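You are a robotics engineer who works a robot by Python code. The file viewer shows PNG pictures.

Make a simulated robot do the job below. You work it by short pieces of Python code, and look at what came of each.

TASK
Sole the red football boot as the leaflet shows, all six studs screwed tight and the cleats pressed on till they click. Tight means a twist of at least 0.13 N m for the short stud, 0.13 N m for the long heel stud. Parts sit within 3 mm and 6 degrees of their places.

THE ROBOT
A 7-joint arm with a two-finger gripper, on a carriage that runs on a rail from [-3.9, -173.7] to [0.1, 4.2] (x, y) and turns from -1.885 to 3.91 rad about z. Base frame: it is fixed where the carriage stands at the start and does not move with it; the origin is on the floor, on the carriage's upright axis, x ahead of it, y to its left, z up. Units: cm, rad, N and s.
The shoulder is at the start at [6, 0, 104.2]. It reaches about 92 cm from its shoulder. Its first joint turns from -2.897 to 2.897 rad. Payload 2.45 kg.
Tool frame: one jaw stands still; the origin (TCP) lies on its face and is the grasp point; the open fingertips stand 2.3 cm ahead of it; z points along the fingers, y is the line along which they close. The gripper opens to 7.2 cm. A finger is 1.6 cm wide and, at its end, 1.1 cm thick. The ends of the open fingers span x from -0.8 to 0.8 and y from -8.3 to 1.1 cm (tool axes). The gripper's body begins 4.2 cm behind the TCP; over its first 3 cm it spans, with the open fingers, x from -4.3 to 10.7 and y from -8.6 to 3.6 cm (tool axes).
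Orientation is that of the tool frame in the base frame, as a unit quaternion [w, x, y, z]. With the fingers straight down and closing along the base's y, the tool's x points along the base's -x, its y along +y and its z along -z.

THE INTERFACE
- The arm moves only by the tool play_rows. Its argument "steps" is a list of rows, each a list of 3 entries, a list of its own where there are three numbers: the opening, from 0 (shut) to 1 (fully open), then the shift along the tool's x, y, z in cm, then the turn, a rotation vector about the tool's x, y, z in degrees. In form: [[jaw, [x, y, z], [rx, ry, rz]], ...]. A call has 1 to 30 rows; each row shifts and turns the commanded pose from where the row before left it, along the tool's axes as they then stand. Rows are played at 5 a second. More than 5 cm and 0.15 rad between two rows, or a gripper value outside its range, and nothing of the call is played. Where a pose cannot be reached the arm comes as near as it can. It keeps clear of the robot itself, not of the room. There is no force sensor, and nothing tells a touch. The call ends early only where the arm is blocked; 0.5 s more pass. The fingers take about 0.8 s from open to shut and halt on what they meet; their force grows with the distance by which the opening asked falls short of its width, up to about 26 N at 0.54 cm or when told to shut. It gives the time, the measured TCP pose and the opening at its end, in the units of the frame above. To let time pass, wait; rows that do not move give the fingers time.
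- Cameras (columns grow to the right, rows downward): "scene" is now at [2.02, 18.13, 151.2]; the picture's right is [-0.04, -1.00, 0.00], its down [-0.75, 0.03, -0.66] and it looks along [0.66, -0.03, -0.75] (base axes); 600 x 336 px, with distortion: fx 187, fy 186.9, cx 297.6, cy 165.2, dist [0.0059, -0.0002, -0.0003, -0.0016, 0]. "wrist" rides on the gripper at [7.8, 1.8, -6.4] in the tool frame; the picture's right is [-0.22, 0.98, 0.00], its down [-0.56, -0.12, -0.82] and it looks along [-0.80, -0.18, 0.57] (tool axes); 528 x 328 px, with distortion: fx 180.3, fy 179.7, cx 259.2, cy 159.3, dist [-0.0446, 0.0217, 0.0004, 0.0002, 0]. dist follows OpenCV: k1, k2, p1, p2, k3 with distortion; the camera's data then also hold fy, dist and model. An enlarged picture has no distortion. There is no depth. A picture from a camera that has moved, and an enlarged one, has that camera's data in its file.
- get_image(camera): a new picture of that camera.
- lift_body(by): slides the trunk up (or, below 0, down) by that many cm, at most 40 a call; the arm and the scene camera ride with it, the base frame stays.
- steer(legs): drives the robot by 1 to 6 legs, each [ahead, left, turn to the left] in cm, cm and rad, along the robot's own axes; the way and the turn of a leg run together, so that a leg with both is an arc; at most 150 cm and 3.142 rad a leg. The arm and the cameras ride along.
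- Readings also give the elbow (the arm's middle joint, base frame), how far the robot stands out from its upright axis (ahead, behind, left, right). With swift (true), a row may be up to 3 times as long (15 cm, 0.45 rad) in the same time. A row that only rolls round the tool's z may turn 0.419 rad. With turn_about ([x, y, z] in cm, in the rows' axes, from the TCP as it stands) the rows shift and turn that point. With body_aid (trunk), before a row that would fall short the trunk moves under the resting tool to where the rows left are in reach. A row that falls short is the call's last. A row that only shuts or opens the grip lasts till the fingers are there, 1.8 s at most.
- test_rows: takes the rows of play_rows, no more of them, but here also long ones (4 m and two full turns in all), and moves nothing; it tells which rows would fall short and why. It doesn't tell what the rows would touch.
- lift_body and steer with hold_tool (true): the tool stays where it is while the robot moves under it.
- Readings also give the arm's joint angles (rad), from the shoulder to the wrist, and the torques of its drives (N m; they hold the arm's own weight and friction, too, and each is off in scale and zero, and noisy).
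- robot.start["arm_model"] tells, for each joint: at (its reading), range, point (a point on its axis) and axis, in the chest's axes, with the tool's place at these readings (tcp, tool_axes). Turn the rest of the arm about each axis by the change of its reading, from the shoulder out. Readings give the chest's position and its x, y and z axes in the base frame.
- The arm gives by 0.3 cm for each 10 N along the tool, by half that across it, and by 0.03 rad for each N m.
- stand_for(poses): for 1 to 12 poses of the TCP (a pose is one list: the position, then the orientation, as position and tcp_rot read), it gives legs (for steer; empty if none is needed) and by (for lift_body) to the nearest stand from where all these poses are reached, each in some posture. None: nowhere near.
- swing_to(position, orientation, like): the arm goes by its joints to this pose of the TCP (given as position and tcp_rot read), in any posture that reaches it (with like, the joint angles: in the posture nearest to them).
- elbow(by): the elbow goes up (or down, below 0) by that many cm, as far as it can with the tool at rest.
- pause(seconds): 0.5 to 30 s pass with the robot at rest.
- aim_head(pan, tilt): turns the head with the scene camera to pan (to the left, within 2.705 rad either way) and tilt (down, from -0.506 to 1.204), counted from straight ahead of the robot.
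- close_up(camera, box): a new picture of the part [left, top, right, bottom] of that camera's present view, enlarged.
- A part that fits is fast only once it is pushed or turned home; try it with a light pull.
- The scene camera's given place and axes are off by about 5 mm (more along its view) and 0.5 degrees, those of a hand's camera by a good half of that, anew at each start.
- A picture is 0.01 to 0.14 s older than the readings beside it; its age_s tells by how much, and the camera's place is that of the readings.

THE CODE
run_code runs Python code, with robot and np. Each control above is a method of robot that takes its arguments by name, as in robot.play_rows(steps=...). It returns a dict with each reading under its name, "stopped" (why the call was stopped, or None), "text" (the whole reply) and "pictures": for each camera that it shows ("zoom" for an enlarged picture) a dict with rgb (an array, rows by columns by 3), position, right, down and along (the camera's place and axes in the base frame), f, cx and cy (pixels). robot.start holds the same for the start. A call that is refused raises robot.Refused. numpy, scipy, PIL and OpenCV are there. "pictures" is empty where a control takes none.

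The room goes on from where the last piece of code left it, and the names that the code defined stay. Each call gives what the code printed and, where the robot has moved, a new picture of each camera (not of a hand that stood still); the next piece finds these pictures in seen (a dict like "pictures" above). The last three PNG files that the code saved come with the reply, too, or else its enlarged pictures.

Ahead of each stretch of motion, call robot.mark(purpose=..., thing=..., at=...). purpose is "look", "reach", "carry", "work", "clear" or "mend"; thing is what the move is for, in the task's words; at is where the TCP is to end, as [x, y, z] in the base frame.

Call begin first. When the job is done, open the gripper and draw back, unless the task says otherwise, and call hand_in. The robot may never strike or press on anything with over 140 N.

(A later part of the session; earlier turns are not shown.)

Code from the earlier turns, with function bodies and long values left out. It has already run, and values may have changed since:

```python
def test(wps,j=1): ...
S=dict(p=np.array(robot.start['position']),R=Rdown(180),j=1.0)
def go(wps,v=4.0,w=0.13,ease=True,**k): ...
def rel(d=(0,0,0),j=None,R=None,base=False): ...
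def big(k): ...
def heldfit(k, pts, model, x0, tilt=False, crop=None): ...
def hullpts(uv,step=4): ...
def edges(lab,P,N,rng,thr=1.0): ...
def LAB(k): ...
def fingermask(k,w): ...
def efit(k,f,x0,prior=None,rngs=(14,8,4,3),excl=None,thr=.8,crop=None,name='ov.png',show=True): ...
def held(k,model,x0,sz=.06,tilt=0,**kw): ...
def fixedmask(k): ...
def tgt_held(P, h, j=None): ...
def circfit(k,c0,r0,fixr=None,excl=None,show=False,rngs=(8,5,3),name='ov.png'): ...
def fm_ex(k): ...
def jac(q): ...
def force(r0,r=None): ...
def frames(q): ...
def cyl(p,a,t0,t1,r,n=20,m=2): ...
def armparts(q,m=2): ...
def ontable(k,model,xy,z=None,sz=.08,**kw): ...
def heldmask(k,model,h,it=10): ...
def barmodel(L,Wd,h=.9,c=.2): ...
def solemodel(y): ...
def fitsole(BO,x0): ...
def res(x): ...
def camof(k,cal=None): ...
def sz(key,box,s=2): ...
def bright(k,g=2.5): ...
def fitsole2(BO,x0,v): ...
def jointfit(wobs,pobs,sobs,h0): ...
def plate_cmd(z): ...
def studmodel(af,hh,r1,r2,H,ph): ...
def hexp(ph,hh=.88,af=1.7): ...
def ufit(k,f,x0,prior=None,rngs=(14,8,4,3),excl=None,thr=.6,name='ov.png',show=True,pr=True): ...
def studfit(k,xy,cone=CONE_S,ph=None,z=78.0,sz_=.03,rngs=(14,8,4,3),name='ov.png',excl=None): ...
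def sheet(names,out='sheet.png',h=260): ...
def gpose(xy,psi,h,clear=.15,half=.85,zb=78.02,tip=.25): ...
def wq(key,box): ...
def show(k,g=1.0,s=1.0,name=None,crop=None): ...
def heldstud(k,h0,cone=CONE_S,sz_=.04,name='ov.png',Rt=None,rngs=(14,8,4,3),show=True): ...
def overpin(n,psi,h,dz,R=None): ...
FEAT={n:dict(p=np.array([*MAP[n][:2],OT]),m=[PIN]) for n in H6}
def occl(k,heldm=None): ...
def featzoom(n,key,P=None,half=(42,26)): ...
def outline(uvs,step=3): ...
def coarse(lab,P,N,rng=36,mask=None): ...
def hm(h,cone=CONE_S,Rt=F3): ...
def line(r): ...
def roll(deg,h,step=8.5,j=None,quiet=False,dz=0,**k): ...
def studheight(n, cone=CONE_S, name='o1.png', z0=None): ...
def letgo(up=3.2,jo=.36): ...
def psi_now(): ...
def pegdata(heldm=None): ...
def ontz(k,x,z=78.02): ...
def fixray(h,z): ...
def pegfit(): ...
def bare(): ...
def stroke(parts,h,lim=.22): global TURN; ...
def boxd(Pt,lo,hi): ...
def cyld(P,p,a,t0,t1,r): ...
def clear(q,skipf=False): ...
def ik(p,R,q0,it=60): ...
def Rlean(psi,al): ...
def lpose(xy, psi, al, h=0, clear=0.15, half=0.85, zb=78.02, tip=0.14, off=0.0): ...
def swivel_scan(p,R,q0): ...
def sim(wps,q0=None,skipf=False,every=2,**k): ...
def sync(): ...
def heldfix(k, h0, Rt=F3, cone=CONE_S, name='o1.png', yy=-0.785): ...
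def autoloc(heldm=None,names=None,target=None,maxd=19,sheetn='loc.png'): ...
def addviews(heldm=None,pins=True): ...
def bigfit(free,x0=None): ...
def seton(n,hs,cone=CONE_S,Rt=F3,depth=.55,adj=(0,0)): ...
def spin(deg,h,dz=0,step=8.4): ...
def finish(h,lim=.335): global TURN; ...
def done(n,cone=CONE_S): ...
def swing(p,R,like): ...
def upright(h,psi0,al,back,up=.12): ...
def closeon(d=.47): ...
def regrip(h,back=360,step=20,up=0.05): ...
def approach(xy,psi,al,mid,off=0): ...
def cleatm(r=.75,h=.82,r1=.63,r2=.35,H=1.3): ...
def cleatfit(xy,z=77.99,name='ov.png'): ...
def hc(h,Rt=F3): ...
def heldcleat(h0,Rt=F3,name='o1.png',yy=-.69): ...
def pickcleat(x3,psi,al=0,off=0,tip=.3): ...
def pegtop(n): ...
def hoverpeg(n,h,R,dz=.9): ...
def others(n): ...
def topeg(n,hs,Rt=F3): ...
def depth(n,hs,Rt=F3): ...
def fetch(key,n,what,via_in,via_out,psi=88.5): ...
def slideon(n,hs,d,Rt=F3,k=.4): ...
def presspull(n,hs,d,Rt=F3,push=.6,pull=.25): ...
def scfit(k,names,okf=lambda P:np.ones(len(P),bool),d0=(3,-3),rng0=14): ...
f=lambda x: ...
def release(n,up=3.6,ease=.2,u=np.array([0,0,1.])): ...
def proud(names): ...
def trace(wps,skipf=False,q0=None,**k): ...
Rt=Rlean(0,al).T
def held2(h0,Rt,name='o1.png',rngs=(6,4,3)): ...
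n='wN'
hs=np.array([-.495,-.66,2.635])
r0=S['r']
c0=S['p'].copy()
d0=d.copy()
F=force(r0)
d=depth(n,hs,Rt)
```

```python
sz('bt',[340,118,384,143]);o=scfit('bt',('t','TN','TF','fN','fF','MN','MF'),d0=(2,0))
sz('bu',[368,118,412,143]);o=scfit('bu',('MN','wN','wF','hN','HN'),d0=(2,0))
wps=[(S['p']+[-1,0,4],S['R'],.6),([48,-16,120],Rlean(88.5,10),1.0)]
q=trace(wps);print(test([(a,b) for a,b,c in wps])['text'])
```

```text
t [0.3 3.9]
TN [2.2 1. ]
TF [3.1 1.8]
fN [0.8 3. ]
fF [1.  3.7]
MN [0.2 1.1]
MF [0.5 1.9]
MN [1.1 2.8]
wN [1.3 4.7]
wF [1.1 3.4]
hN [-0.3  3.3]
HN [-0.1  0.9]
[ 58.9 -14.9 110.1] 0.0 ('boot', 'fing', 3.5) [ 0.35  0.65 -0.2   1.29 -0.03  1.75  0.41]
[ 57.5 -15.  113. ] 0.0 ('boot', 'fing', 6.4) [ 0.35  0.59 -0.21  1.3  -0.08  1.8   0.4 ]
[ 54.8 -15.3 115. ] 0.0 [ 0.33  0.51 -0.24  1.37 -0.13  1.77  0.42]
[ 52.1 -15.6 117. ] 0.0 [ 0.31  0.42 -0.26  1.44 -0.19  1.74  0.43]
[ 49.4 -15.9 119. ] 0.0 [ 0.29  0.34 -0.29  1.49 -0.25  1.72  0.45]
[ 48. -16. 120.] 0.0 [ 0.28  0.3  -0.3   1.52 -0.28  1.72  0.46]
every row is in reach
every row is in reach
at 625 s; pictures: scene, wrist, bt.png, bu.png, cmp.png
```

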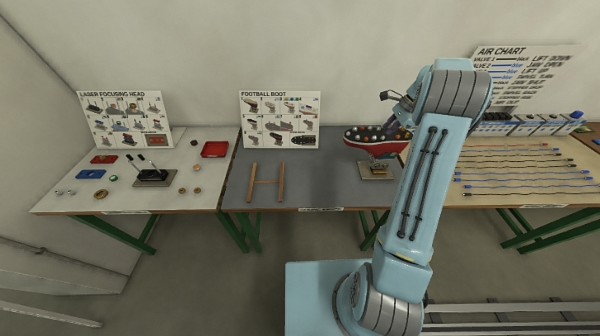

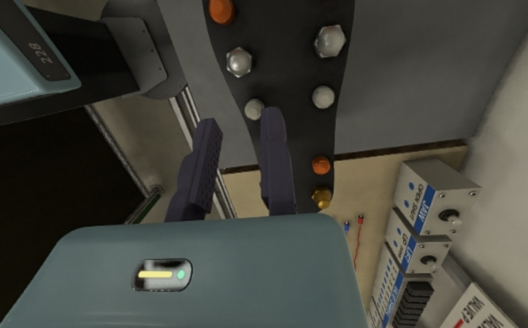

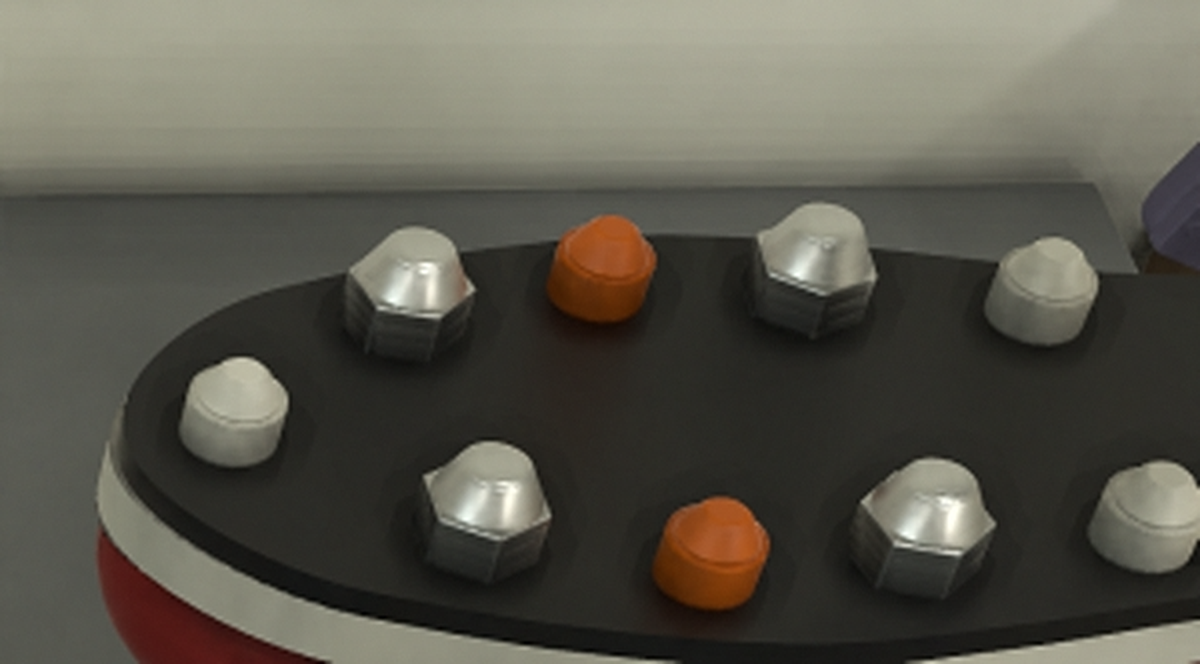

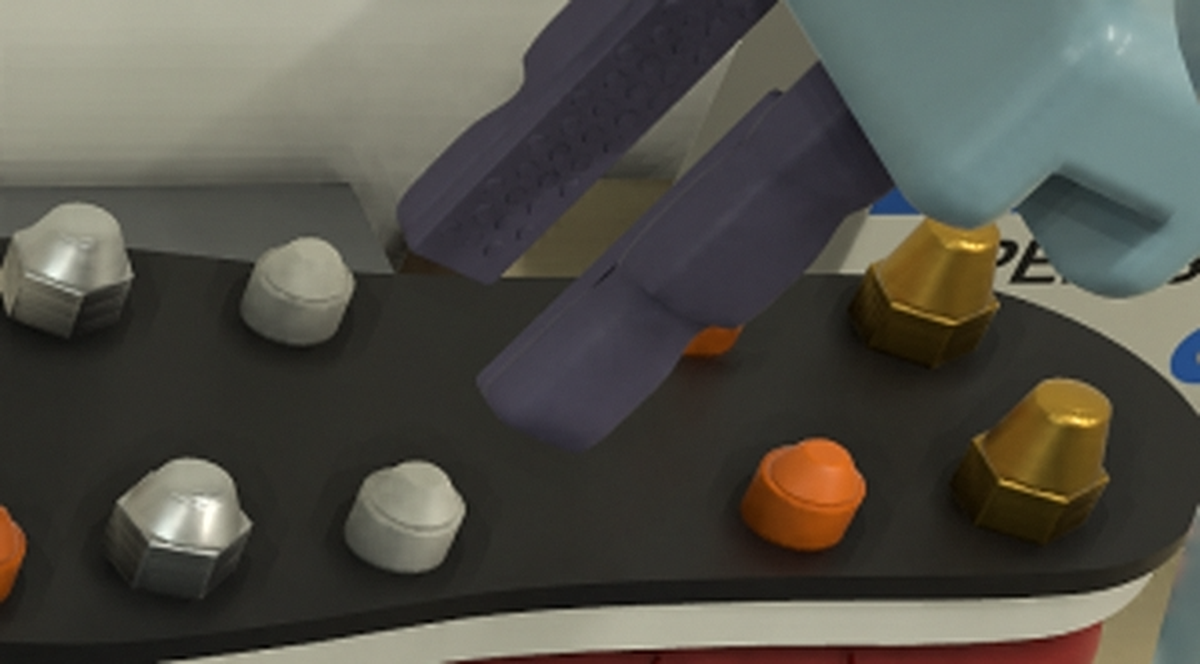

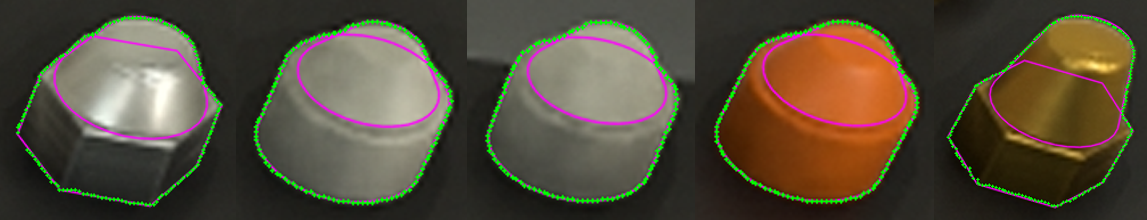

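```python
wps=[(S['p']+[-1,0,4],S['R'],.6),([48,-17,120],S['R'],1.0)]
robot.mark(purpose='clear',thing='football boot',at=[48,-17,120])
go(wps)
sz('fin',[225,80,435,197]);sz('bt2',[335,112,420,160])
```

```text
t 627.2 pos [47.96, -17.06, 119.98] err [-0.04 -0.06 -0.02] rerr [-0.173 -0.139 -0.108] w 7.22 stop None
  q [0.447, 0.375, -0.222, 1.45, -0.206, 1.946, 0.251] tq [-1.51, -17.82, 0.52, -7.02, 0.11, 0.5, 0.11] chest [0.18, 4.02, 104.35]
at 627 s; pictures: scene, wrist, fin.png, bt2.png
```

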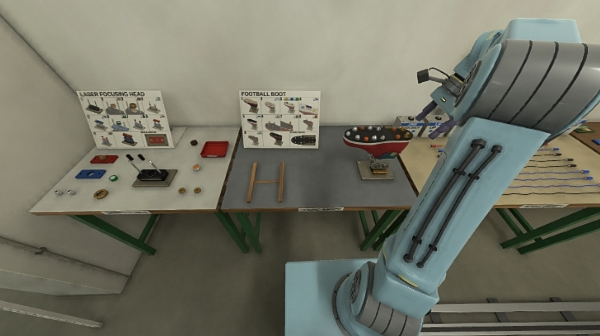

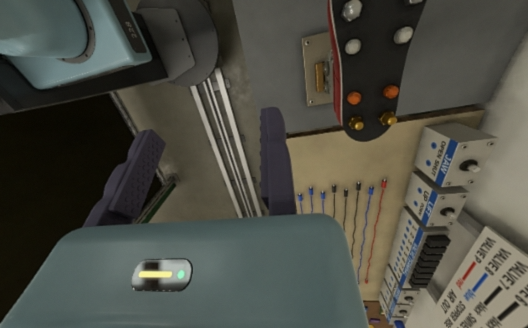

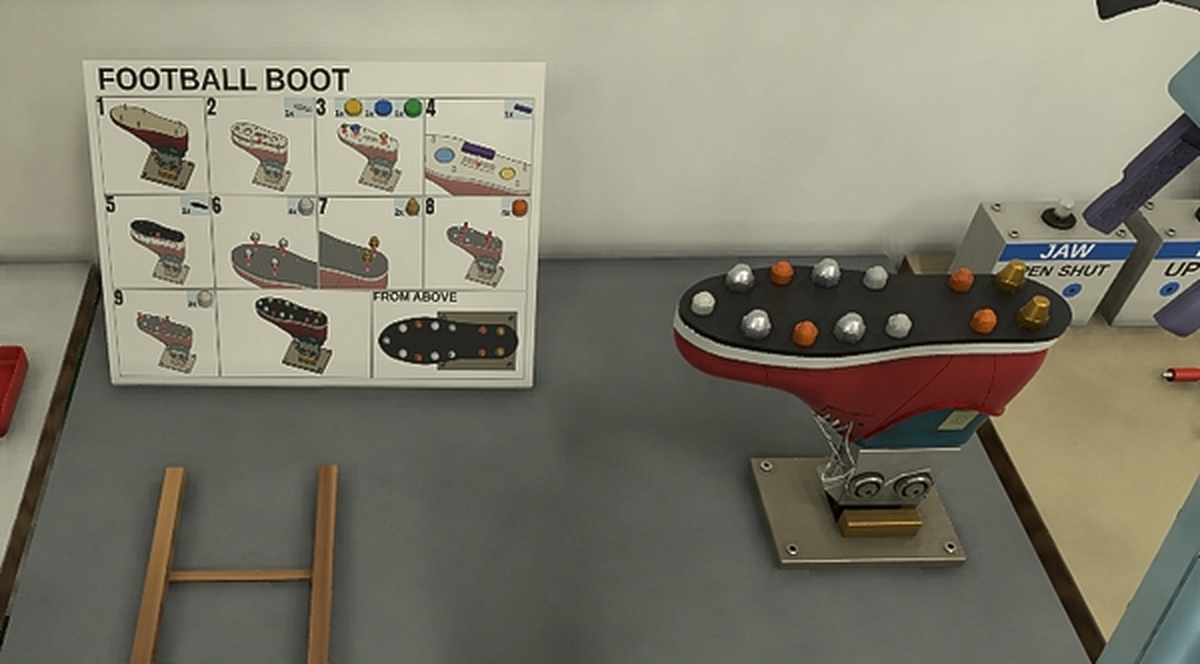

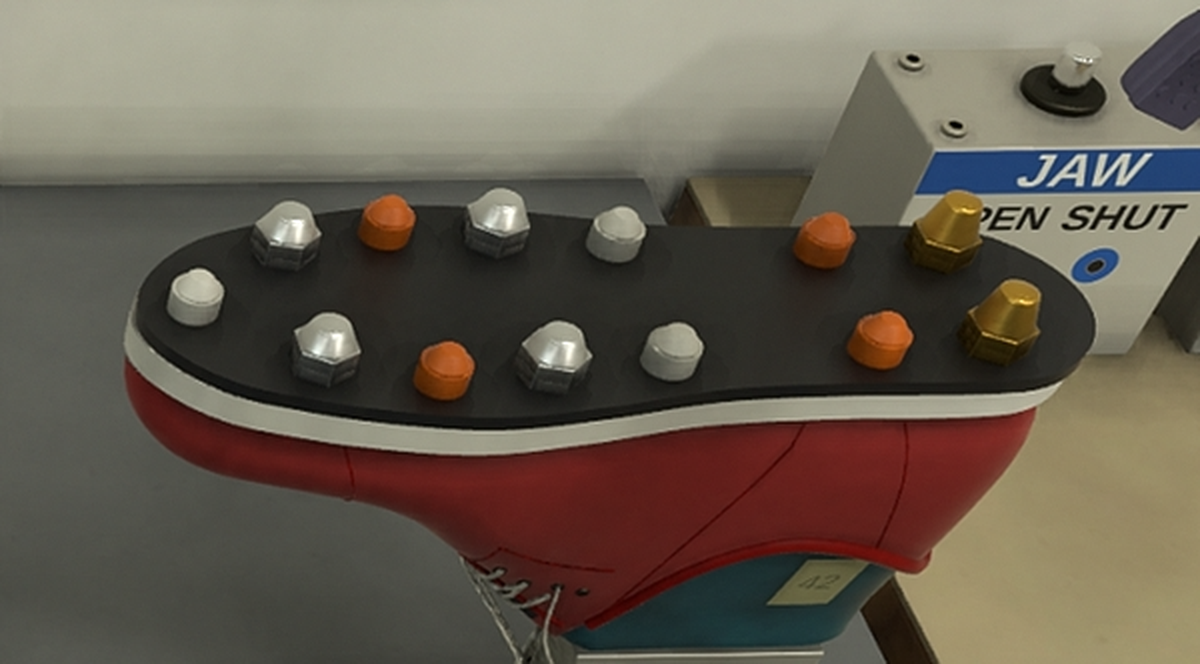

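Request:
hand_in()

```text
Handed in.
```

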